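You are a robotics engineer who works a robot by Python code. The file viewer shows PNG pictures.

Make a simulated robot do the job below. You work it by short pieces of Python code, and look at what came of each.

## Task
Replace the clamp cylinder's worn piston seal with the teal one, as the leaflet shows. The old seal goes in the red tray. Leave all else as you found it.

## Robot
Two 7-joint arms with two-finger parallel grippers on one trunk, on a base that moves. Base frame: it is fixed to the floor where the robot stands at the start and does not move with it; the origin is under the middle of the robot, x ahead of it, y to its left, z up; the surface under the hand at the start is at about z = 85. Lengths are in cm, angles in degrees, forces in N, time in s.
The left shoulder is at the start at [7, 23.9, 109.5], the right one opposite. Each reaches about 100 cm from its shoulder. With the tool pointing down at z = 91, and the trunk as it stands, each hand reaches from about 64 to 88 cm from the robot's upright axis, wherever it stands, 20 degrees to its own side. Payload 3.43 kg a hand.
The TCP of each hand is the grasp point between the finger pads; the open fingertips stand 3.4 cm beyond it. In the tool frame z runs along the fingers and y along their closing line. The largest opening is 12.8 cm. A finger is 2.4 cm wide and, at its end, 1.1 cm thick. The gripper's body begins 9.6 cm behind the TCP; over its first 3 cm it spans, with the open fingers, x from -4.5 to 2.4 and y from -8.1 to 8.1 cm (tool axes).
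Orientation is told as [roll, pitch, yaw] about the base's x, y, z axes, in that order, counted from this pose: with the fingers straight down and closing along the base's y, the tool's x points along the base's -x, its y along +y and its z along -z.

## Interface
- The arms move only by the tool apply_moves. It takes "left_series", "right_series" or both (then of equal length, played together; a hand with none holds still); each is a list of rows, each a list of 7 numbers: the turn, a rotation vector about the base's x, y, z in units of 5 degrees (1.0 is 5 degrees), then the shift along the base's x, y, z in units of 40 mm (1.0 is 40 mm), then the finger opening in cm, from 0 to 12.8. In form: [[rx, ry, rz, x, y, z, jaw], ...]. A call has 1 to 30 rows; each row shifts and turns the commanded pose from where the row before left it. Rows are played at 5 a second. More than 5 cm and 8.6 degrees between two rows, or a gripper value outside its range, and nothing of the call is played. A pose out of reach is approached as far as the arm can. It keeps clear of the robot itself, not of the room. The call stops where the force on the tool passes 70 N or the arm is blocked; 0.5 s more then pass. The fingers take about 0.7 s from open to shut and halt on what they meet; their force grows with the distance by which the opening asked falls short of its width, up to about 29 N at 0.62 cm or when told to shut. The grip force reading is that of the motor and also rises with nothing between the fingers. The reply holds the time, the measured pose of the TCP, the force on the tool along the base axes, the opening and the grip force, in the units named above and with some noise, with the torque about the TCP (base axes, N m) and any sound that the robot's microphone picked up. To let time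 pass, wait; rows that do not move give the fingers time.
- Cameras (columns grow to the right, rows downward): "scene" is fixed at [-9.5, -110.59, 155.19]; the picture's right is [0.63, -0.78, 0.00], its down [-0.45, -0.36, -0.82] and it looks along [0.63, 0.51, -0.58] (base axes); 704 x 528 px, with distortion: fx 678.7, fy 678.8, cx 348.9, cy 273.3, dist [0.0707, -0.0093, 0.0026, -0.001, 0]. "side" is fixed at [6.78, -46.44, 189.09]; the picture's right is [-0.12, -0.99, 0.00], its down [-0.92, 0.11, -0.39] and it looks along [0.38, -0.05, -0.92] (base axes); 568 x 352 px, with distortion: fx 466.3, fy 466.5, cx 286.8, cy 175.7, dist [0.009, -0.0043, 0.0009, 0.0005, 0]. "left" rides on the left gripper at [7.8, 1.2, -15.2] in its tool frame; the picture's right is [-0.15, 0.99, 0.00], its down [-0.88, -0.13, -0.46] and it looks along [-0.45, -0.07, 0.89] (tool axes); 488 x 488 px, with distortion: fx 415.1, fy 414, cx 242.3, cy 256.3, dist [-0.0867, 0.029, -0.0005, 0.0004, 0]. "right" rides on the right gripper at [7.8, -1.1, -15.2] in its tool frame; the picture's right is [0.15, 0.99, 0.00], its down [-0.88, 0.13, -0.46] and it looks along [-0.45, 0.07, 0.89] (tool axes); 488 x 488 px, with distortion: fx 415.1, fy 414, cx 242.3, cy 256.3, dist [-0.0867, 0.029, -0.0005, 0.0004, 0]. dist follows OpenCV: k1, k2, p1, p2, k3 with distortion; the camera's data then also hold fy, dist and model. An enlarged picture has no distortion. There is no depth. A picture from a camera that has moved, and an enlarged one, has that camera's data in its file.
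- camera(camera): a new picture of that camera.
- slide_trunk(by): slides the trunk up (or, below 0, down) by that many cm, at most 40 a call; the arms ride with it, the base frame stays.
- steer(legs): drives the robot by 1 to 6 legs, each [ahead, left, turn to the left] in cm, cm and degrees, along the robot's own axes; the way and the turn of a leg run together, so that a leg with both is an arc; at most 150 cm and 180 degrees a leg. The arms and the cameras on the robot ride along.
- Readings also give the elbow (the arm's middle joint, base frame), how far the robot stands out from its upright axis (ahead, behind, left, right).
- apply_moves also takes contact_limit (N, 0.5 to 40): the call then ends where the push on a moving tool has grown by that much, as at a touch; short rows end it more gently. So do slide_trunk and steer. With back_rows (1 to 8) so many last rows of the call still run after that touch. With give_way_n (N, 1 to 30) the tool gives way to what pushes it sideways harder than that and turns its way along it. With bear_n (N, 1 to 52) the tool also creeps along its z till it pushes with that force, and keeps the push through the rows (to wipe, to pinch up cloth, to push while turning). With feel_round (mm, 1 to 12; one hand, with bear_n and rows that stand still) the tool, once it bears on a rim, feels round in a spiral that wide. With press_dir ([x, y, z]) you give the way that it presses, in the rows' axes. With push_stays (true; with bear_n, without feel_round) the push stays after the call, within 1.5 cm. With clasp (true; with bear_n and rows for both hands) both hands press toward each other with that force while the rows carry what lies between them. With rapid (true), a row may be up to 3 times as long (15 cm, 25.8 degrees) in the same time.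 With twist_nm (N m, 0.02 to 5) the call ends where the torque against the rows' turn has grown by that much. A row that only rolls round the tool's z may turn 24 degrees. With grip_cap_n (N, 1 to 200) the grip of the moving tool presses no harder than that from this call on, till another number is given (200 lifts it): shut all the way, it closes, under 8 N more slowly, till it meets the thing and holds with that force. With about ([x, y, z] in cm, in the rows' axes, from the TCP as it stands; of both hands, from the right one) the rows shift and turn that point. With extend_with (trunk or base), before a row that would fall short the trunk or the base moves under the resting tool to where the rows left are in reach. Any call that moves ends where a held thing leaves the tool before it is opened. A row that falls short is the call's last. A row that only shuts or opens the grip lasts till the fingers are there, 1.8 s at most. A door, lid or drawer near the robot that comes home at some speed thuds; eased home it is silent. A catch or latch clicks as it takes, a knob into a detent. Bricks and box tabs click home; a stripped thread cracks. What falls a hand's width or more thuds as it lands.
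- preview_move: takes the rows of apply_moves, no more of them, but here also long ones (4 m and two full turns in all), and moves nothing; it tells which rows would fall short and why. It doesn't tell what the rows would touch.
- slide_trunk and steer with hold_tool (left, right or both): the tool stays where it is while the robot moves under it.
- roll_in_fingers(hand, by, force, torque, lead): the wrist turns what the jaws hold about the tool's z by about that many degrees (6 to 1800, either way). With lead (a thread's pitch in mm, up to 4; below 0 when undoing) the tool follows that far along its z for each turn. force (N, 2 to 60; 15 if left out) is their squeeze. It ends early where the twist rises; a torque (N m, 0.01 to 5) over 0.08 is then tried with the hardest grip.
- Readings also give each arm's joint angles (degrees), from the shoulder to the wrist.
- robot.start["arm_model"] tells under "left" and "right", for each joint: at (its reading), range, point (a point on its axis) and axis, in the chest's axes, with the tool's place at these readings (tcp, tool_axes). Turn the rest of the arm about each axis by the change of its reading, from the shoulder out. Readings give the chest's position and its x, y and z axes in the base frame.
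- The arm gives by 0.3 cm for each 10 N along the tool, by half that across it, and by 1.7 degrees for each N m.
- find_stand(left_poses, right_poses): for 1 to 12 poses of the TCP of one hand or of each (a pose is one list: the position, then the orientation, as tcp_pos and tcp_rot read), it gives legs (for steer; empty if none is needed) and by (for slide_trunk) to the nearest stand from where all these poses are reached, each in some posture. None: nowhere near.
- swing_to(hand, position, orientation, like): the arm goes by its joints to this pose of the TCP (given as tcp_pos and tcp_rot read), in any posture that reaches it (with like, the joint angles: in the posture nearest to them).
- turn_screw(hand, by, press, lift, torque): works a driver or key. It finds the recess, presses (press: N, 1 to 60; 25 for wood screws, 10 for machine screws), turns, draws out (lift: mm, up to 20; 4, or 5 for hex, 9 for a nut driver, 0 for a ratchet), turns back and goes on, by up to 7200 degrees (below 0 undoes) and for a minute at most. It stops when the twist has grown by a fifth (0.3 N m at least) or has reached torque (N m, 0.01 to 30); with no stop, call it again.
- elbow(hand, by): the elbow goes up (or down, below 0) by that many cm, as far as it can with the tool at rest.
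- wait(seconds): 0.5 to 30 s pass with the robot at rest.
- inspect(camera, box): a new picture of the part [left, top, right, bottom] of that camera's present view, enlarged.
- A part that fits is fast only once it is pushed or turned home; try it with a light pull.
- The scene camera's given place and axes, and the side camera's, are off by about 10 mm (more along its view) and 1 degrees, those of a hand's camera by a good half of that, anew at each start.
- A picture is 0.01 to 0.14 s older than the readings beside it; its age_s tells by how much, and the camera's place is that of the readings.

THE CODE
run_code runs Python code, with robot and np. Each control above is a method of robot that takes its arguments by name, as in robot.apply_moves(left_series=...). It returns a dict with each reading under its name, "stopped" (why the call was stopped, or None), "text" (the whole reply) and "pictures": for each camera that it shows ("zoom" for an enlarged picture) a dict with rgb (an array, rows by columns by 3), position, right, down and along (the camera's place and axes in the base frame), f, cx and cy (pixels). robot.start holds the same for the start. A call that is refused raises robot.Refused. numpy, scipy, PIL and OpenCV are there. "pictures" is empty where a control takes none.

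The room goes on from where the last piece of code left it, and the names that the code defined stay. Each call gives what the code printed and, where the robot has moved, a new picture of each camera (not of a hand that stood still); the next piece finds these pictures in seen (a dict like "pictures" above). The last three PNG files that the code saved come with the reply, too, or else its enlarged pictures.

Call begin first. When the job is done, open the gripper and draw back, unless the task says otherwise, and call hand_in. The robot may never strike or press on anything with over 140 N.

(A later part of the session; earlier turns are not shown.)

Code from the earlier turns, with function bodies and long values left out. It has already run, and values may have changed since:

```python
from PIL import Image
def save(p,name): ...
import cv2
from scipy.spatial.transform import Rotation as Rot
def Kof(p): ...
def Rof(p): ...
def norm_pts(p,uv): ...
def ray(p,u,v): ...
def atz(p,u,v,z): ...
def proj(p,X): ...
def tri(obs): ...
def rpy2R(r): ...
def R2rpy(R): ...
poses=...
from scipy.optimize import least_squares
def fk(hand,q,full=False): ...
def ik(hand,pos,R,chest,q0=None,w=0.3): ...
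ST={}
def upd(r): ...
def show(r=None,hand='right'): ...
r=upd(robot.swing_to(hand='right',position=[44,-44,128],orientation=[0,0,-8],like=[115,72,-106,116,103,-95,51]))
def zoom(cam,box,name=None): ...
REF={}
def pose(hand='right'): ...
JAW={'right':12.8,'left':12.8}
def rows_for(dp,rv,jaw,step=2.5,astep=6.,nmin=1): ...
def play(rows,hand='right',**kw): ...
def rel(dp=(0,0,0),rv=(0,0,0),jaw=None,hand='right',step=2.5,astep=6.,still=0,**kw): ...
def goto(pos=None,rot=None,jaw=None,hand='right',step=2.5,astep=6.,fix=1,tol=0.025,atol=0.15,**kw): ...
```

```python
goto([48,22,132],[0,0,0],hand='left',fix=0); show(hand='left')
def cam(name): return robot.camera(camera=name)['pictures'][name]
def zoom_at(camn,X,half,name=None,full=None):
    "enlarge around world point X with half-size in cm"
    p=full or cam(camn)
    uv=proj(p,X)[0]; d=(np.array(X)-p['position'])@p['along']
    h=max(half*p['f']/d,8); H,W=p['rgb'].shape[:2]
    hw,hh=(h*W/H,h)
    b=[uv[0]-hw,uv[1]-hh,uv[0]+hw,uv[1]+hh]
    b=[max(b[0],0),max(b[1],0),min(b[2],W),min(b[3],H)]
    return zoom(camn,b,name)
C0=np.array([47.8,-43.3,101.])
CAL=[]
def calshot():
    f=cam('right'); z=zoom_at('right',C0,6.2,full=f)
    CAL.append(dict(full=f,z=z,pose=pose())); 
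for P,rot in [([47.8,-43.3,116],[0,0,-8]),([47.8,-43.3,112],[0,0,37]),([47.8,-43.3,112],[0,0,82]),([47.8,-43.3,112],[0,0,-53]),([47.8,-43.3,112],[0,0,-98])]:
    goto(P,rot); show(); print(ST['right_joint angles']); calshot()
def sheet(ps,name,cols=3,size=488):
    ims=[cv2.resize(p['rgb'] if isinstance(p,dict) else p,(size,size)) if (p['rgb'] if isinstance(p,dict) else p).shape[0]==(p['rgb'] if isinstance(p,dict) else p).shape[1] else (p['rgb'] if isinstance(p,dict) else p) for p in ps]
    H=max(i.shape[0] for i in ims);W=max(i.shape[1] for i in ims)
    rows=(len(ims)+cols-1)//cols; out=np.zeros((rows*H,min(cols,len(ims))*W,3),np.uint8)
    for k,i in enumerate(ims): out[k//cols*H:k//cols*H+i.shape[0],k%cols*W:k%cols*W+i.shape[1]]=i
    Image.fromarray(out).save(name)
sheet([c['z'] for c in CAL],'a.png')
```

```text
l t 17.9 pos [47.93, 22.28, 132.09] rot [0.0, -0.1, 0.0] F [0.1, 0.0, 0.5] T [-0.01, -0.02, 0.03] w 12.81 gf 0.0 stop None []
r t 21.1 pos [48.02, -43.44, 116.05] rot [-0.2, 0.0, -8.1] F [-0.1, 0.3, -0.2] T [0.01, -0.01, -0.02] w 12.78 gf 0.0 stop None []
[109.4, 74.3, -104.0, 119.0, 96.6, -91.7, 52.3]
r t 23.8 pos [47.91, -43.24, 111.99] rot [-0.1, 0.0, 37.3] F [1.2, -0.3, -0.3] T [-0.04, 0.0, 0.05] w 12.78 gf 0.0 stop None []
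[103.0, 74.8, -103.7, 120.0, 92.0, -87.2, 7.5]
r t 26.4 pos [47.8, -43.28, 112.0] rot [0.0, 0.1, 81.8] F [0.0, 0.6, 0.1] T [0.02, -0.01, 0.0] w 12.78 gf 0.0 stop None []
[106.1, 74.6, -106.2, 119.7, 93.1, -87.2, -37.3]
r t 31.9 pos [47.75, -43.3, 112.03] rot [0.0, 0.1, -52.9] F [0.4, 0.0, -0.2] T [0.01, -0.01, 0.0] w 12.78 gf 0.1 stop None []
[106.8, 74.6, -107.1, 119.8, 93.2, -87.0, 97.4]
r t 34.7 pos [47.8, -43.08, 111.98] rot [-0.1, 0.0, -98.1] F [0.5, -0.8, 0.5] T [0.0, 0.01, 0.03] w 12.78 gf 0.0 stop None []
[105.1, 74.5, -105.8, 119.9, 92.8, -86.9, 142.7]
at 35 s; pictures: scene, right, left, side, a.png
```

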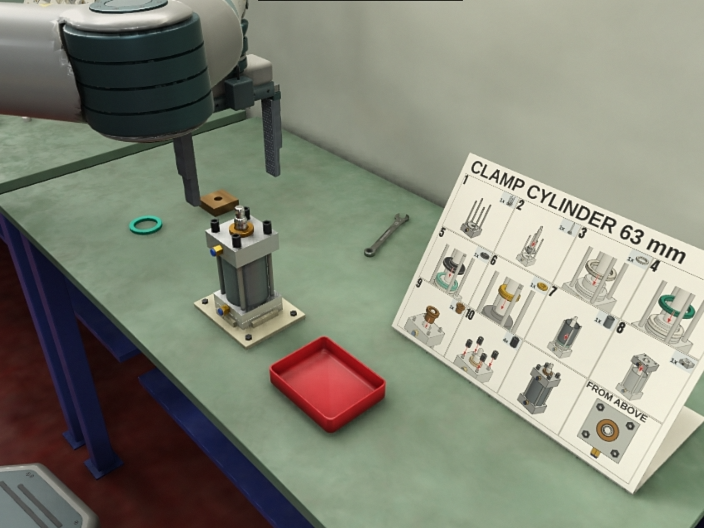

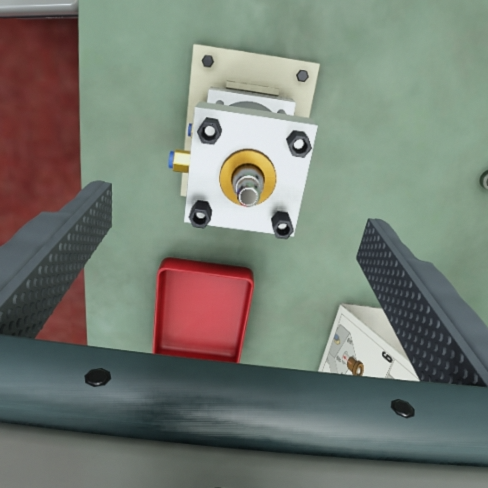

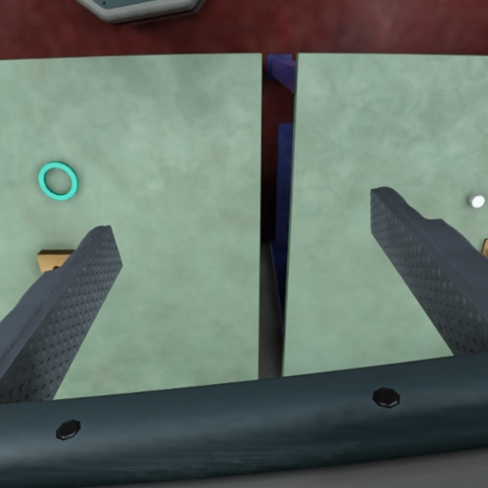

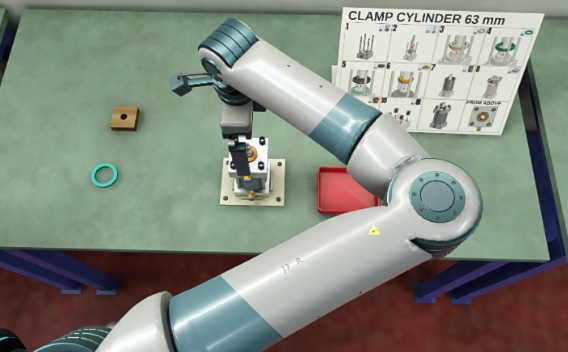

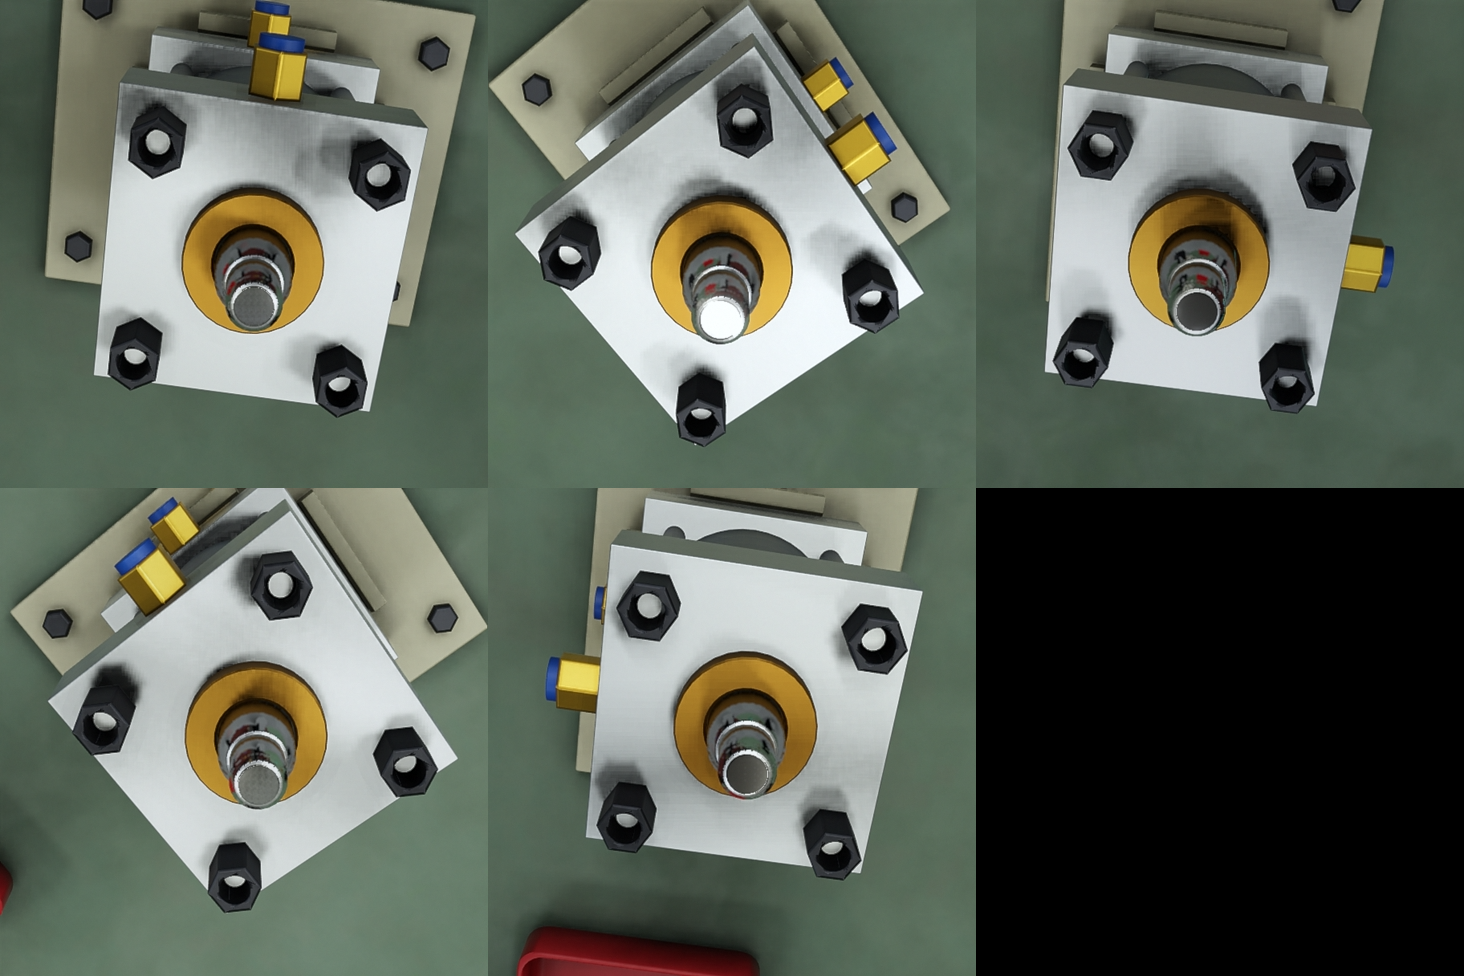

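```python
def settle(n=1,hand='right',v=False):
    for i in range(n):
        upd(robot.wait(seconds=0.5))
        if v: show(hand=hand)
goto([47.8,-43.3,116],[0,0,-8],fix=0); show(); settle(3,v=True)
def tilt_pose(rot,d,C=C0):
    R=rpy2R(rot); return C-R[:,2]*d
for rot,d in [([25,0,-8],14),([-25,0,-8],14),([0,-25,-8],15),([0,15,-8],14)]:
    P=tilt_pose(rot,d); print(P)
    goto(P,rot,fix=0); show(); settle(2,v=True); print(ST['right_joint angles']); calshot()
goto([47.8,-43.3,124],[0,0,-8],fix=0); settle(1,v=True); calshot()
sheet([c['z'] for c in CAL[5:]],'a.png')
```

```text
r t 38.5 pos [47.76, -43.36, 115.92] rot [0.5, 0.0, -7.9] F [-0.2, 0.1, 0.3] T [-0.01, -0.03, 0.0] w 12.78 gf 0.0 stop None []
r t 39.0 pos [47.77, -43.36, 115.93] rot [0.5, 0.0, -7.9] F [-0.7, -1.3, 0.5] T [-0.02, 0.03, 0.03] w 12.78 gf 0.0 stop None []
r t 39.5 pos [47.77, -43.35, 115.93] rot [0.5, 0.0, -7.9] F [-0.3, 0.1, 0.6] T [-0.02, -0.01, 0.0] w 12.78 gf 0.1 stop None []
r t 40.0 pos [47.77, -43.35, 115.93] rot [0.5, 0.0, -7.9] F [-0.1, -0.6, 0.1] T [0.01, 0.03, -0.01] w 12.78 gf 0.1 stop None []
[ 46.98 -49.16 113.69]
r t 41.7 pos [47.02, -49.07, 113.79] rot [25.0, -0.2, -8.3] F [-0.4, -0.3, -0.4] T [0.01, 0.01, 0.05] w 12.78 gf 0.0 stop None []
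r t 42.2 pos [47.01, -49.12, 113.76] rot [25.0, -0.2, -8.3] F [-0.4, 0.3, 0.7] T [-0.01, 0.0, -0.01] w 12.78 gf 0.0 stop None []
r t 42.7 pos [47.0, -49.09, 113.74] rot [25.0, -0.2, -8.3] F [0.6, 0.0, 1.2] T [0.02, 0.01, 0.0] w 12.78 gf 0.0 stop None []
[97.6, 87.5, -97.4, 106.3, 112.7, -78.6, 24.8]
[ 48.62 -37.44 113.69]
r t 45.3 pos [48.52, -37.48, 113.71] rot [-25.2, 0.1, -8.0] F [0.0, -0.5, 0.0] T [0.05, -0.02, 0.04] w 12.78 gf 0.1 stop None []
r t 45.8 pos [48.55, -37.44, 113.71] rot [-25.2, 0.2, -7.9] F [-0.1, -0.8, 0.9] T [0.0, 0.04, -0.01] w 12.78 gf 0.0 stop None []
r t 46.3 pos [48.56, -37.45, 113.71] rot [-25.2, 0.2, -8.0] F [-0.4, 1.1, 0.6] T [-0.03, 0.02, 0.03] w 12.78 gf 0.1 stop None []
[102.5, 54.6, -106.4, 123.7, 86.4, -105.3, 75.4]
[ 41.52 -42.42 114.59]
r t 48.3 pos [42.7, -41.93, 114.4] rot [-3.6, -21.2, -7.1] F [0.6, 0.1, -0.1] T [-0.01, -0.02, 0.0] w 12.78 gf 0.1 stop None []
r t 48.8 pos [42.71, -41.93, 114.4] rot [-3.6, -21.1, -7.1] F [0.2, 0.2, 0.2] T [-0.03, 0.02, 0.01] w 12.78 gf 0.1 stop None []
r t 49.3 pos [42.69, -41.93, 114.4] rot [-3.6, -21.1, -7.1] F [-0.2, 0.1, -0.3] T [-0.01, 0.02, 0.0] w 12.78 gf 0.0 stop None []
[102.9, 85.1, -100.9, 144.1, 71.2, -85.0, 67.5]
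[ 51.39 -43.8  114.52]
r t 51.4 pos [51.15, -43.85, 114.57] rot [0.2, 14.9, -7.9] F [-0.7, 0.0, -0.7] T [-0.01, 0.02, 0.01] w 12.78 gf 0.1 stop None []
r t 51.9 pos [51.36, -43.65, 114.46] rot [0.2, 14.8, -7.9] F [0.3, -0.5, -0.8] T [-0.02, -0.03, 0.02] w 12.78 gf 0.1 stop None []
r t 52.4 pos [51.36, -43.66, 114.46] rot [0.2, 14.8, -7.9] F [-0.8, 0.0, -0.2] T [-0.02, -0.01, 0.02] w 12.78 gf 0.0 stop None []
[101.6, 65.2, -100.8, 101.4, 105.0, -99.3, 44.3]
r t 54.5 pos [47.76, -43.37, 124.04] rot [0.0, -0.3, -8.2] F [-0.4, -0.2, 0.0] T [-0.01, -0.01, 0.03] w 12.78 gf 0.0 stop None []
at 55 s; pictures: scene, right, side, a.png
```

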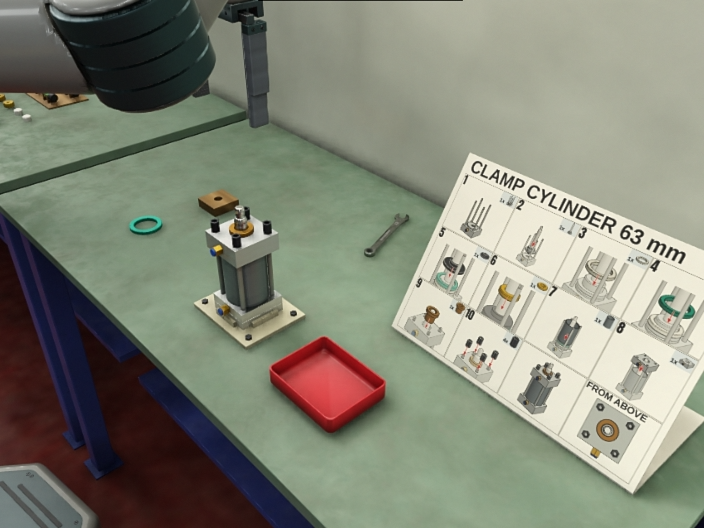

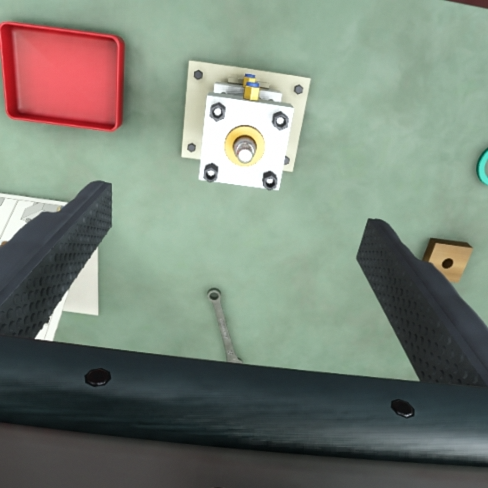

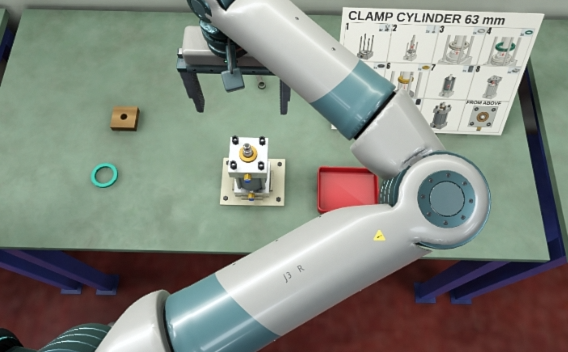

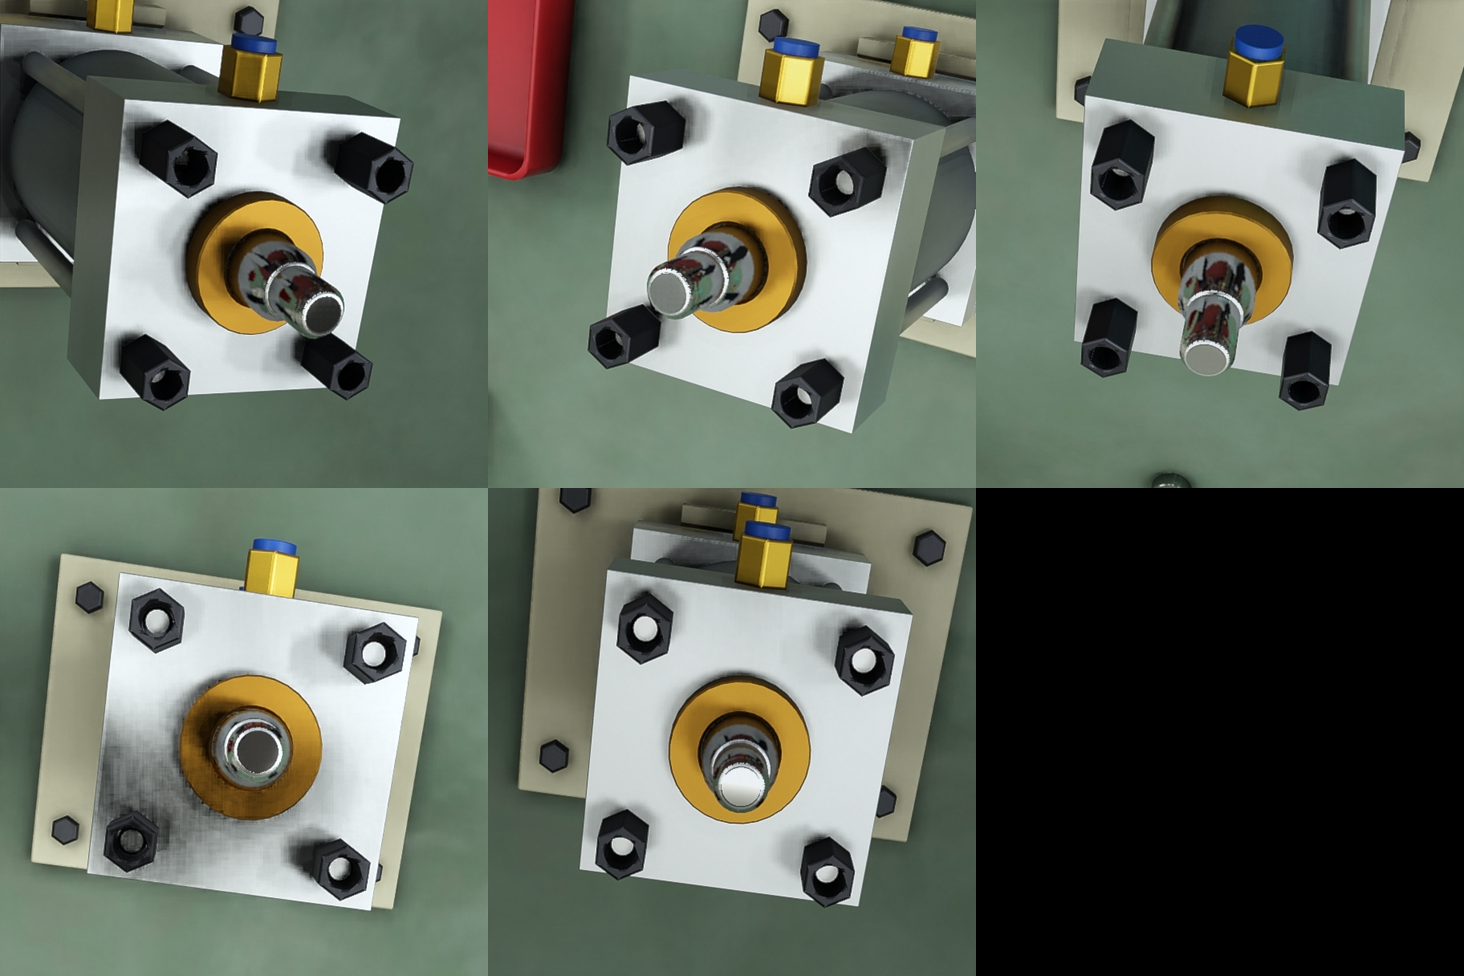

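```python
from scipy.ndimage import map_coordinates, gaussian_filter
def corr(p,c):
    "apply mount correction c (shift, rotvec deg; camera axes)"
    R=Rof(p); q=dict(p); q['position']=np.array(p['position'])+R@c[:3]
    R2=R@Rot.from_rotvec(np.radians(c[3:6])).as_matrix()
    q['right'],q['down'],q['along']=R2[:,0],R2[:,1],R2[:,2]; return q
def Rz(a): return Rot.from_euler('z',a,degrees=True).as_matrix()
SG=dict(A=(-1,-1),B=(-1,1),C=(1,1),D=(1,-1))
def rect(c,yaw,a,b): return {k:np.array(c)+Rz(yaw)@np.array([s[0]*a/2,s[1]*b/2,0]) for k,s in SG.items()}
HO=[dict(A=(121,84),B=(427,128),C=(370,411),D=(94,375)),dict(A=(265,47),B=(435,292),D=(27,235)),dict(A=(395,129),B=(341,406),C=(69,372),D=(88,85)),dict(A=(49,214),B=(289,25),C=(457,271)),dict(A=(98,349),B=(124,57),C=(434,103),D=(373,385)),dict(A=(124,99),B=(400,119),D=(100,399)),dict(A=(142,76),B=(425,141),C=(364,433)),dict(A=(109,96),B=(428,151),C=(363,385),D=(98,339)),dict(A=(121,85),B=(418,130),C=(371,422),D=(88,385)),dict(A=(120,82),B=(424,127),C=(370,418),D=(92,381))]
PO={0:dict(D=(45,276),C=(408,326),B=(476,15)),8:dict(A=(61,66),B=(442,123),C=(393,421),D=(32,373)),9:dict(B=(484,18),C=(418,353),D=(31,301)),1:dict(B=(461,209)),3:dict(A=(11,125),C=(487,139))}
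def res(x):
    out=[]
    H=rect(x[6:9],x[9],x[10],x[10]); Pl=rect(x[11:14],x[14],x[15],x[16])
    for i,c in enumerate(CAL):
        p=corr(c['z'],x[:6])
        for k,uv in HO[i].items(): out+=list(proj(p,H[k])[0]-uv)
        for k,uv in PO.get(i,{}).items(): out+=list(proj(p,Pl[k])[0]-uv)
    return np.array(out)
s=least_squares(res,np.r_[np.zeros(6),47.8,-43.3,101,-8,7.5,47.8,-43.3,86,-8,12,15])
print(s.x.round(3),np.sqrt(np.mean(s.fun**2))); print(s.fun.round(1))
cov=np.linalg.inv(s.jac.T@s.jac)*np.mean(s.fun**2); print(np.sqrt(np.diag(cov)).round(3))
X0=s.x
```

```text
[ -0.04   0.02  -1.02  -0.46   0.45  -0.45  48.23 -42.96 100.83  -7.04   7.92  48.23 -42.95  85.95  -7.12  11.86  14.85] 1.835278790662934
[-2.4  0.9 -1.2  2.  -2.   1.2 -0.7  1.4 -0.4  0.1 -0.3 -0.1 -1.5  1.1  3.2 -1.4  2.3 -1.5  2.8 -2.3  2.6 -2.2  1.2 -0.7  0.3 -1.5  0.5 -1.2 -0.2 -0.7  2.4
  3.3  3.2  2.1  3.1  2.3  1.9  0.7  2.7  1.3 -2.1 -2.2 -4.  -2.1 -2.6 -1.8 -2.9 -2.7 -1.2 -2.1 -1.4 -4.  -2.2 -2.7 -2.9  2.6 -3.5  1.6 -4.   2.6  3.1  0.6
  1.8  0.6  1.6 -0.1  3.3  1.4  0.3  1.4  1.6  0.7  1.3  1.4  1.3  2.   0.7 -0.5  0.7  0.  -0.  -0.6 -0.1  0.3 -1.8  0.5 -0.6 -0.5 -0.3 -0.4 -0.6  0.4  0.
  0.5 -0.1 -1.  -0.9 -1.3]
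[0.1  0.06 0.34 0.15 0.28 0.48 0.01 0.01 0.04 0.55 0.09 0.04 0.04 0.24 0.55 0.13 0.16]
at 55 s; pictures: none, as the robot has not moved
```

```python
CC={'right':X0[:6].copy(),'left':np.zeros(6),'scene':np.zeros(6),'side':np.zeros(6)}
goto([58,-52,108],[0,0,45],jaw=2.0,fix=0); settle(1,v=True)
p,R=pose()
zf=zoom_at('scene',p+[0,0,2],8,'a.png')
zh=zoom('right',[150,130,340,320],'b.png')
FING=[dict(z=zf,h=zh,pose=pose(),w=ST['right_grip_width'])]
print(ST['right_joint angles'])
```

```text
r t 57.6 pos [58.03, -52.1, 107.95] rot [0.1, 0.0, 45.2] F [-0.3, 0.1, 0.1] T [0.0, 0.0, 0.01] w 2.01 gf 0.0 stop None []
[93.5, 68.4, -99.5, 92.6, 90.9, -83.7, -21.1]
at 58 s; pictures: scene, right, side, a.png, b.png
```

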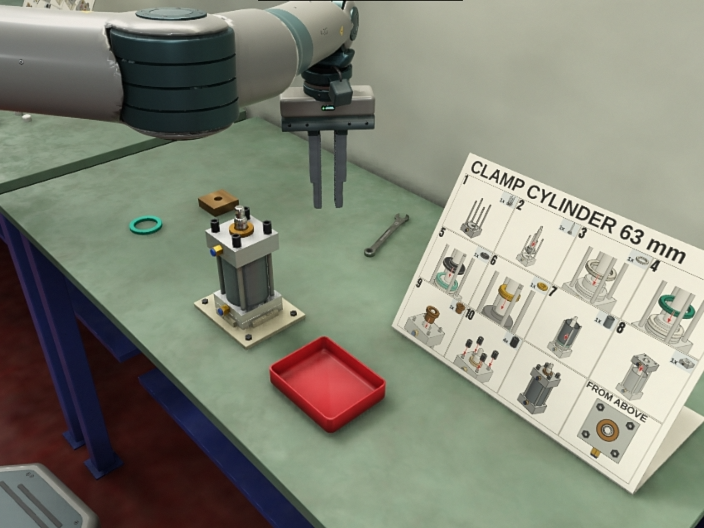

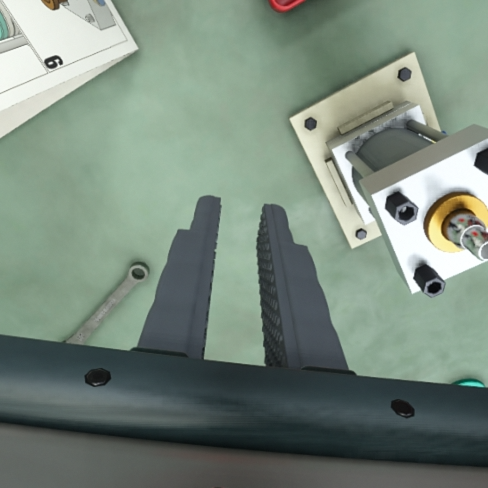

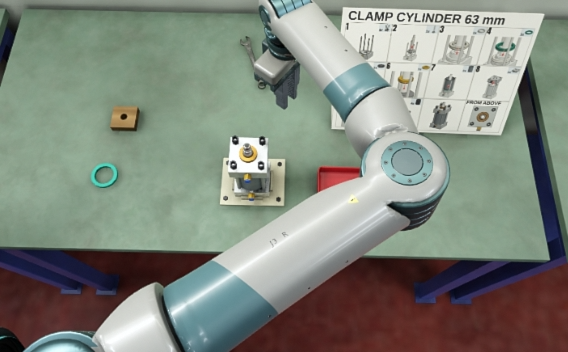

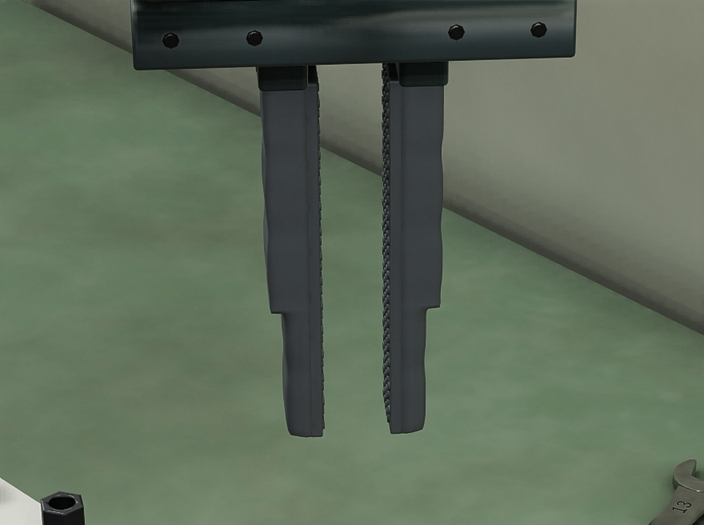

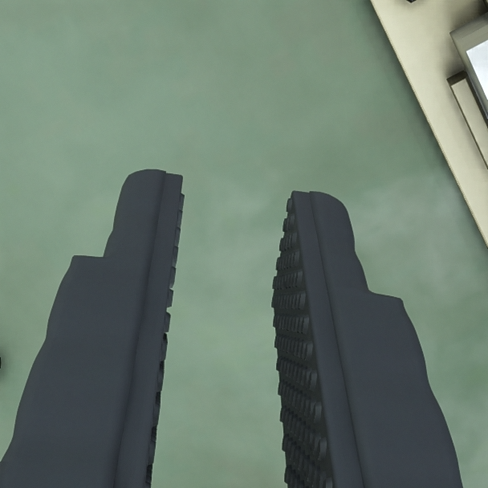

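```python
goto([67,-45,108],[0,0,-7],jaw=1.0,fix=0)
goto([67,-45,90.0],[0,0,-7],fix=0); settle(1,v=True)
r=play([[0,0,0,0,0,-0.1/4,1.0]]*28,contact_limit=3); print(r['text'])
settle(2,v=True)
zoom_at('scene',[67,-45,87],4,'a.png');
```

```text
r t 62.7 pos [66.92, -44.9, 90.02] rot [0.2, 0.1, -6.9] F [0.4, 1.0, -1.0] T [0.04, 0.03, 0.0] w 0.99 gf 0.0 stop None []
STOPPED: stopped in row 20 (right hand): the force on the tool changed by as much as was asked; the commanded pose now lies on the row's line, as far along as the tool got
time_s: 67.2
left_tcp_pos: [47.84, 22.31, 132.04]
left_tcp_rot: [0.0, 0.0, 0.0]
left_contact_force: [0.0, 0.3, 0.4]
left_torque: [0.02, 0.0, 0.01]
left_grip_width: 12.81
left_finger_force: 0.0
left_joint angles: [111.1, 46.8, -81.0, 118.1, -65.4, 103.8, -104.5]
left_elbow: [36.22, 52.78, 146.63]
right_tcp_pos: [66.91, -44.89, 88.41]
right_tcp_rot: [0.1, 0.1, -6.8]
right_contact_force: [0.3, 1.0, 0.8]
right_torque: [-0.01, -0.01, -0.03]
right_grip_width: 0.99
right_finger_force: 0.1
right_joint angles: [77.1, 47.8, -104.5, 69.3, 90.2, -64.2, 29.4]
right_elbow: [37.05, -53.35, 126.87]
right joints allow a turn about the tool's z of: [140.0, -200.0]
trunk travel left (down, up): [-82.6, 11.4]
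robot x, y, heading: [0.17, 0.03, -0.0]
stands out: [72.4, 29.9, 60.3, 61.2]
chest position: [0.63, -0.01, 134.53]
chest axes: [[1.0, 0.0001, -0.0041], [-0.0001, 1.0, 0.0004], [0.0041, -0.0004, 1.0]]
stopped in row 20 (right hand): the force on the tool changed by as much as was asked; the commanded pose now lies on the row's line, as far along as the tool got
r t 67.7 pos [66.92, -44.88, 88.41] rot [0.2, 0.1, -6.9] F [-1.4, 0.1, 1.2] T [-0.01, 0.03, -0.01] w 1.0 gf 0.1 stop None []
r t 68.2 pos [66.95, -44.87, 88.42] rot [0.2, 0.1, -6.9] F [-1.6, -0.1, 0.7] T [-0.02, 0.02, -0.02] w 1.0 gf 0.3 stop None []
at 68 s; pictures: scene, right, side, a.png
```

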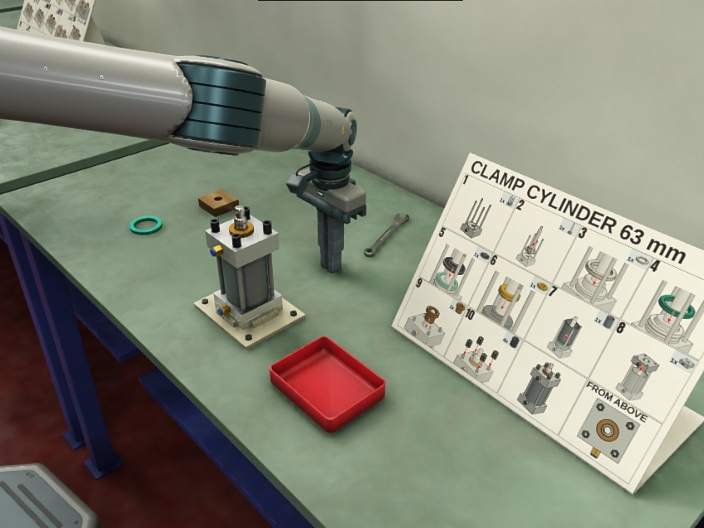

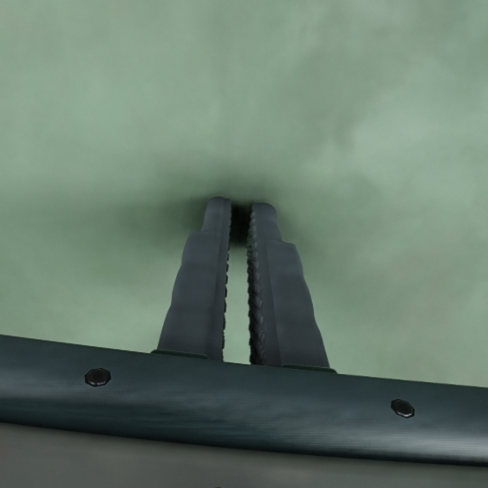

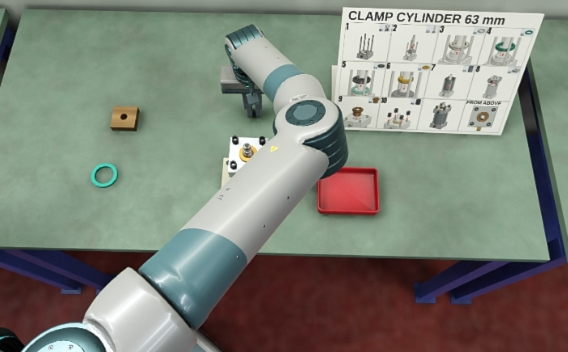

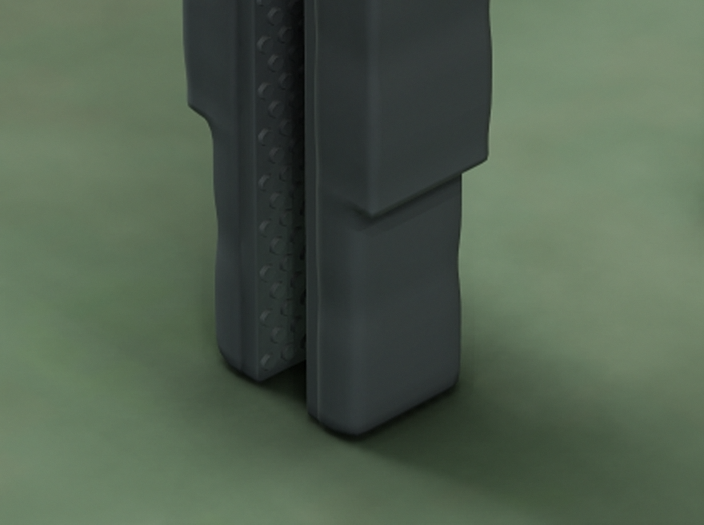

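```python
rel([0,0,2]); goto([62,-45,113],[0,0,-7],fix=0)
def edge_find(p,P,T,rng=5,pol=0,chan=None,minc=4,sig=0.8):
    "P 3D points, T tangents -> found pixel, normal, strength"
    img=p['rgb'].astype(float)
    uv=proj(p,P); uv2=proj(p,P+0.01*T); t=uv2-uv; t/=np.linalg.norm(t,axis=1)[:,None]; n=np.c_[t[:,1],-t[:,0]]
    ss=np.arange(-rng-1,rng+1.01,0.25)
    ims=[gaussian_filter(img[...,c],sig) for c in range(3)] if chan is None else [gaussian_filter(chan(img),sig)]
    G=0
    for im in ims:
        pr=0
        for a in(-1.5,0,1.5):
            Q=uv[:,None,:]+n[:,None,:]*ss[None,:,None]+a*t[:,None,:]
            pr=pr+map_coordinates(im,[Q[...,1],Q[...,0]],order=1,mode='nearest')/3
        g=(pr[:,8:]-pr[:,:-8])/2
        G=G+(g*pol if pol else g**2)
    G=G/len(ims); G=G if pol else np.sqrt(G)
    s2=ss[4:-4]; k=G.argmax(1); kk=np.clip(k,1,len(s2)-2); I=np.arange(len(k))
    a,b,c=G[I,kk-1],G[I,kk],G[I,kk+1]; off=np.clip(0.5*(a-c)/np.minimum(a-2*b+c,-1e-9),-1,1)
    sf=s2[kk]+off*0.25; H,W=img.shape[:2]
    ok=(b>minc)&(k>0)&(k<len(s2)-1)&(uv[:,0]>3)&(uv[:,0]<W-4)&(uv[:,1]>3)&(uv[:,1]<H-4)
    return uv+n*sf[:,None],n,ok
def poly_samples(V,n=20,m=0.06):
    P=[];T=[]
    for i in range(len(V)):
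        a,b=V[i],V[(i+1)%len(V)]
        for t in np.linspace(m,1-m,n): P.append(a+(b-a)*t);T.append((b-a)/np.linalg.norm(b-a))
    return np.array(P),np.array(T)
def circ_samples(c,r,n=72,R=np.eye(3),a0=0,a1=360):
    a=np.radians(np.linspace(a0,a1,n,endpoint=False))
    return np.array(c)+r*np.c_[np.cos(a),np.sin(a),0*a]@R.T, np.c_[-np.sin(a),np.cos(a),0*a]@R.T
def draw(p,curves,name=None,up=1,cols=[(255,0,0),(0,255,255),(255,0,255),(255,255,0),(0,255,0)]):
    im=cv2.resize(p['rgb'],None,fx=up,fy=up,interpolation=cv2.INTER_CUBIC).copy()
    for i,P in enumerate(curves):
        for u,v in proj(p,P):
            if abs(u)<5000 and abs(v)<5000: cv2.circle(im,(int(round(((u+.5)*up-.5)*16)),int(round(((v+.5)*up-.5)*16))),12,cols[i%len(cols)],-1,cv2.LINE_AA,4)
    if name: Image.fromarray(im).save(name)
    return im
NV=len(CAL)
def model(x):
    H=rect(x[6:9],x[9],x[10],x[10]); Pl=rect(x[11:14],x[14],x[15],x[16])
    a=poly_samples(list(H.values()));b=poly_samples(list(Pl.values()))
    return np.r_[a[0],b[0]],np.r_[a[1],b[1]]
def viewcam(x,i):
    p=corr(CAL[i]['z'],x[:6]); d=x[17+6*i:23+6*i]
    t,R=CAL[i]['pose']; w=t-R[:,2]*15
    Rd=Rot.from_rotvec(np.radians(d[3:])).as_matrix(); q=dict(p)
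    q['position']=w+Rd@(p['position']-w)+d[:3]
    for k in('right','down','along'): q[k]=Rd@p[k]
    return q
def hidden_by_head(p,P,x):
    # points under the head, or behind it
    o=p['position']; out=np.zeros(len(P),bool)
    for z in np.linspace(86.2,100.8,16):
        Q=o+(P-o)*((z-o[2])/(P[:,2]-o[2]))[:,None]; l=(Q-x[6:9])@Rz(x[9])
        out|=(abs(l[:,0])<4.15)&(abs(l[:,1])<4.15)&(P[:,2]<z-1e-3)&(P[:,2]<90)
    return out
x=np.r_[X0,np.zeros(6*NV)]
for it in range(3):
    P,T=model(x); ob=[]
    for i in range(NV):
        p=viewcam(x,i); uv,n,ok=edge_find(p,P,T,rng=[6,3,2][it]); ok&=~hidden_by_head(p,P,x); ob.append((uv,n,ok))
    def res2(x):
        P,T=model(x); out=[]
        for i in range(NV):
            uv,n,ok=ob[i]; e=((proj(viewcam(x,i),P[ok])-uv[ok])*n[ok]).sum(1)/0.7
            out.append(np.sign(e)*np.sqrt(np.log1p(e**2)))
        d=x[17:].reshape(-1,6)
        return np.r_[np.concatenate(out),(d[:,:3]/0.04).ravel(),(d[:,3:]/0.12).ravel()]
    s=least_squares(res2,x); x=s.x
    print(x[:17].round(3),np.sqrt(np.mean(s.fun**2)))
print(x[17:].reshape(-1,6).round(3))
cov=np.linalg.inv(s.jac.T@s.jac); print(np.sqrt(np.diag(cov))[:17].round(3))
X1=x
F=FING[0]; t,R=F['pose']
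for c in (X0[:6],X1[:6],np.zeros(6)): print(proj(corr(F['h'],c),[t+R@[1.2,y,3.4] for y in(-1.05,1.05)]))
```

```text
[  0.05   0.11  -0.78  -0.18   0.22   0.08  48.22 -42.95 100.74  -7.75   7.9   48.2  -42.95  85.81  -7.71  11.88  14.87] 0.5512830554051034
[  0.05   0.11  -0.77  -0.16   0.22   0.09  48.22 -42.95 100.73  -7.77   7.9   48.2  -42.95  85.78  -7.72  11.88  14.88] 0.4084452565459622
[  0.05   0.12  -0.78  -0.17   0.21   0.1   48.22 -42.95 100.74  -7.79   7.9   48.2  -42.95  85.79  -7.73  11.89  14.88] 0.35680840660422275
[[ 0.02 -0.01 -0.   -0.04 -0.04 -0.01]
 [-0.04  0.02 -0.06 -0.    0.06 -0.03]
 [ 0.   -0.01  0.06 -0.06  0.03 -0.01]
 [ 0.08  0.03  0.01 -0.06 -0.05  0.06]
 [-0.06  0.01 -0.02  0.13  0.06 -0.02]
 [-0.04 -0.04 -0.03 -0.07  0.12 -0.05]
 [ 0.03 -0.05  0.01  0.01 -0.1   0.01]
 [ 0.01  0.01 -0.03  0.09  0.04  0.06]
 [ 0.01  0.04  0.07  0.02 -0.1   0.04]
 [-0.   -0.   -0.01 -0.03 -0.05  0.03]]
[0.03 0.05 0.14 0.06 0.07 0.11 0.03 0.03 0.07 0.12 0.03 0.04 0.04 0.12 0.12 0.05 0.06]
[[183.54 174.91]
 [289.27 190.56]]
[[181.57 174.34]
 [288.62 189.1 ]]
[[186.31 177.67]
 [297.54 193.16]]
at 72 s; pictures: scene, right, side
```

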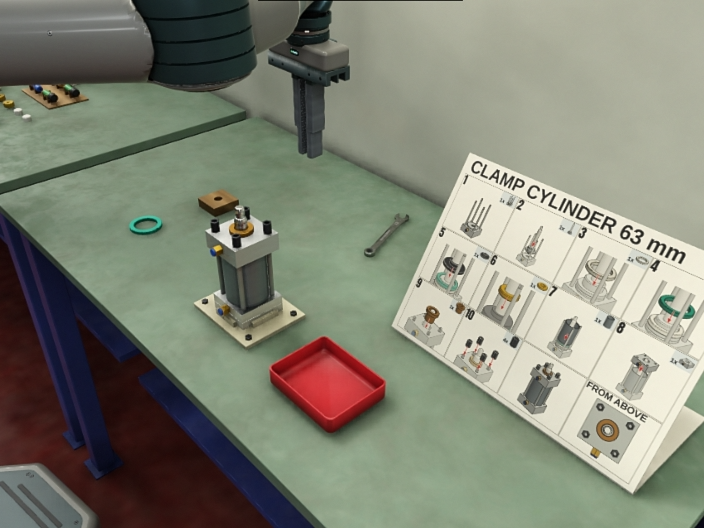

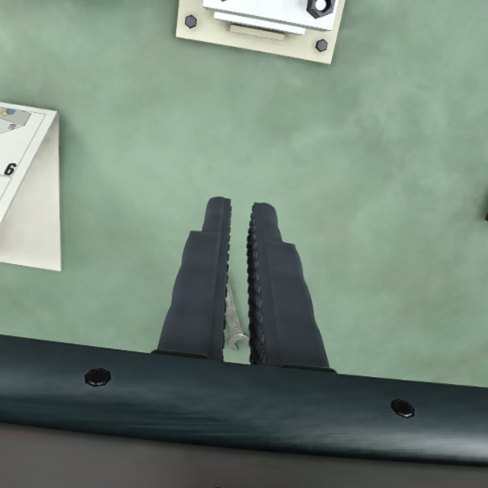

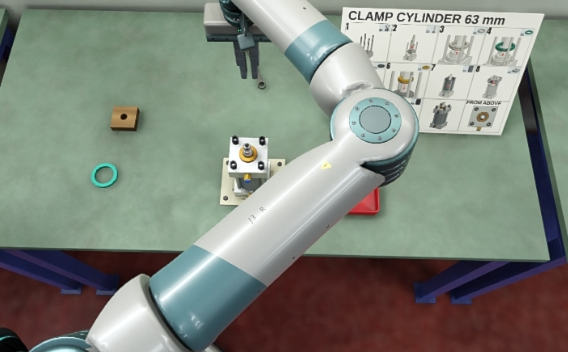

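```python
CC['right']=X1[:6].copy(); YAW=-7.77; AX=np.array([48.22,-42.95]); ZH=100.74
def W(u,v,z): return np.r_[AX,0]+Rz(YAW)@np.array([u,v,z])
H=rect([*AX,ZH],YAW,7.95,7.95); Pl=rect([*AX,85.8],YAW,11.95,14.95)
sc=[('scene_top',H['A'],(302,338)),('scene_top',H['B'],(123,213)),('scene_top',H['D'],(557,226)),('scene_bot',Pl['A'],(334,488)),('scene_bot',Pl['B'],(26,226)),('scene_bot',Pl['D'],(690,295))]
def rs(c): return np.r_[np.concatenate([proj(corr(REF[k],c),X)[0]-uv for k,X,uv in sc]),c[:3]/1.0,c[3:]/0.7]
s=least_squares(rs,np.zeros(6)); CC['scene']=s.x; print(s.x,s.fun)
sd=[('side_top',H['A'],(392,266)),('side_top',H['B'],(162,261)),('side_top',H['C'],(177,55)),('side_top',H['D'],(401,59)),('side_top',Pl['C'],(136,177)),('side_top',Pl['D'],(501,184))]
def rs(c): return np.r_[np.concatenate([proj(corr(REF[k],c),X)[0]-uv for k,X,uv in sd]),c[:3]/1.0,c[3:]/0.7]
s=least_squares(rs,np.zeros(6)); CC['side']=s.x; print(s.x,s.fun)
VC=[viewcam(X1,i) for i in range(NV)]
st=corr(REF['scene_top'],CC['scene']); sdt=corr(REF['side_top'],CC['side'])
NUT={}
NUT['A']=tri([(VC[5],190,168),(VC[6],141,134),(VC[7],141,183),(st,306,241)])
NUT['B']=tri([(VC[5],387,178),(VC[6],347,187),(VC[7],368,221),(st,179,154)])
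NUT['C']=tri([(VC[5],349,376),(VC[6],308,402),(VC[7],327,388)])
NUT['D']=tri([(VC[5],164,384),(VC[6],126,344),(VC[7],128,355),(st,490,163)])
for k,v in NUT.items(): print(k,v,(v[0]-np.r_[AX,0])@Rz(YAW))
print('rod',tri([(VC[5],321,312),(VC[6],182,295),(VC[7],231,360),(st,325,73)]))
def hexv(c,af,a): 
    "a: direction of a flat's normal"
    return [np.array(c)+af/np.sqrt(3)*np.array([np.cos(np.radians(a+30+60*i)),np.sin(np.radians(a+30+60*i)),0]) for i in range(6)]
def hexfit(p,c,zt,af=1.3):
    g=gaussian_filter(p['rgb'].astype(float).mean(2),0.8); best=[]
    for a in np.arange(0,60,1.):
        sc=0
        for z in(zt,):
            Pi,_=poly_samples(hexv([c[0],c[1],z],af-0.1,a),8,0.02);Po,_=poly_samples(hexv([c[0],c[1],z],af+0.08,a),8,0.02)
            ui,uo=proj(p,Pi),proj(p,Po)
            sc+=np.minimum(abs(map_coordinates(g,uo.T[::-1],order=1)-map_coordinates(g,ui.T[::-1],order=1)),60).sum()
        best.append(sc)
    return np.array(best)
ims=[]
NA={}
for k in 'ABCD':
    c=NUT[k][0]; b=sum(hexfit(VC[i],c,c[2]) for i in range(NV)); NA[k]=float(b.argmax()); print(k,NA[k])
for i in(8,0,5): ims.append(draw(VC[i],[poly_samples(hexv(NUT[k][0],1.3,NA[k]),6,0)[0] for k in 'ABCD']))
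sheet(ims,'a.png')
```

```text
[ 0.94  0.71 -1.49  0.42 -0.43 -0.85] [-1.26  0.65  0.77  0.12  0.32  0.04  0.8  -1.03 -1.5  -0.11  0.9   0.33  0.94  0.71 -1.49  0.6  -0.61 -1.22]
[-0.23  0.31  0.03 -0.28 -0.18 -0.49] [ 0.22 -0.48 -0.13  0.03  0.27  0.18 -0.43  0.4  -0.42 -0.08  0.48 -0.04 -0.23  0.31  0.03 -0.4  -0.25 -0.7 ]
A (array([ 45.04, -45.36, 102.54]), [0.038, 0.022, 0.024, 0.014]) [ -2.82  -2.81 102.54]
B (array([ 45.82, -39.82, 102.52]), [0.066, 0.022, 0.063, 0.067]) [ -2.8    2.78 102.52]
C (array([ 51.39, -40.57, 102.42]), [0.031, 0.009, 0.034]) [  2.82   2.79 102.42]
D (array([ 50.65, -46.08, 102.43]), [0.042, 0.081, 0.065, 0.095]) [  2.83  -2.77 102.43]
rod (array([ 48.24, -42.92, 105.01]), [0.079, 0.043, 0.031, 0.037])
A 21.0
B 28.0
C 22.0
D 24.0
at 72 s; pictures: a.png
```

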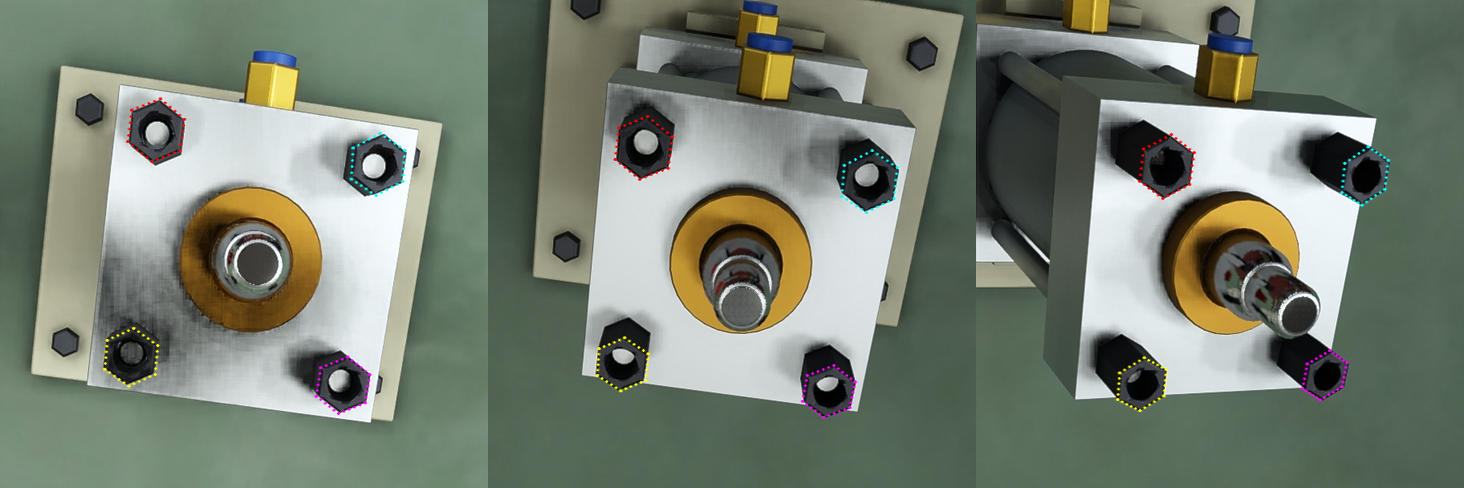

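```python
def fine(pos,rot,hand='right',n=4,tol=0.025,atol=0.16,v=False,jaw=None,gain=0.8):
    Rt=rpy2R(rot) if np.ndim(rot)==1 else rot
    for i in range(n+1):
        settle(1,hand); p,R=pose(hand)
        dp=np.array(pos)-p; rv=np.degrees(Rot.from_matrix(Rt@R.T).as_rotvec())
        if v: print('  err',dp,rv)
        if (np.linalg.norm(dp)<tol and np.linalg.norm(rv)<atol) or i==n: break
        if np.linalg.norm(dp)>1 or np.linalg.norm(rv)>3: print('far off',dp,rv); break
        r=rel(dp*gain,rv*gain,jaw,hand)
        if r['stopped']: break
def go(pos,rot,jaw=None,hand='right',n=3,v=False,**kw):
    r=goto(pos,rot,jaw,hand,fix=0,**kw)
    if not r['stopped']: fine(pos,rot,hand,n=n,v=v)
    return r
NP={k:W(s[0]*2.825,s[1]*2.825,0)[:2] for k,s in SG.items()}
print(NP)
go([*NP['A'],112],[0,0,-8],jaw=2.4,n=0)
go([*NP['A'],106.6],[0,0,-8],n=5,v=True); show()
def hz(X,half,name=None,hand='right'):
    f=corr(cam(hand),CC[hand]); return corr(zoom_at(hand,X,half,name,full=f),CC[hand])
def sz(X,half,name=None,c='scene'):
    f=corr(robot.start['pictures'][c],CC[c]); return corr(zoom_at(c,X,half,name,full=f),CC[c])
p=hz([*NP['A'],102.5],3); draw(p,[poly_samples(hexv([*NP['A'],102.52],1.3,22),6,0)[0]],'a.png')
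sz([*NP['A'],102.5],4,'b.png');
```

```text
{'A': array([ 45.04, -45.37]), 'B': array([ 45.8 , -39.77]), 'C': array([ 51.4 , -40.53]), 'D': array([ 50.64, -46.13])}
  err [-0.01  0.01 -0.04] [ 0.2  -0.03 -0.1 ]
  err [-0.01  0.01 -0.06] [ 0.2  -0.03 -0.1 ]
  err [0.11 0.03 0.04] [-0.3   0.04  0.2 ]
  err [-0.13 -0.13 -0.11] [-0.3   0.04  0.3 ]
  err [-0.   -0.11  0.21] [ 0.3  -0.04 -0.2 ]
  err [ 0.2   0.15 -0.15] [0.01 0.1  0.2 ]
r t 81.0 pos [44.84, -45.52, 106.75] rot [0.0, -0.1, -8.2] F [-0.8, -0.6, 0.2] T [-0.03, 0.01, 0.02] w 2.4 gf 0.0 stop None []
at 81 s; pictures: scene, right, side, a.png, b.png
```

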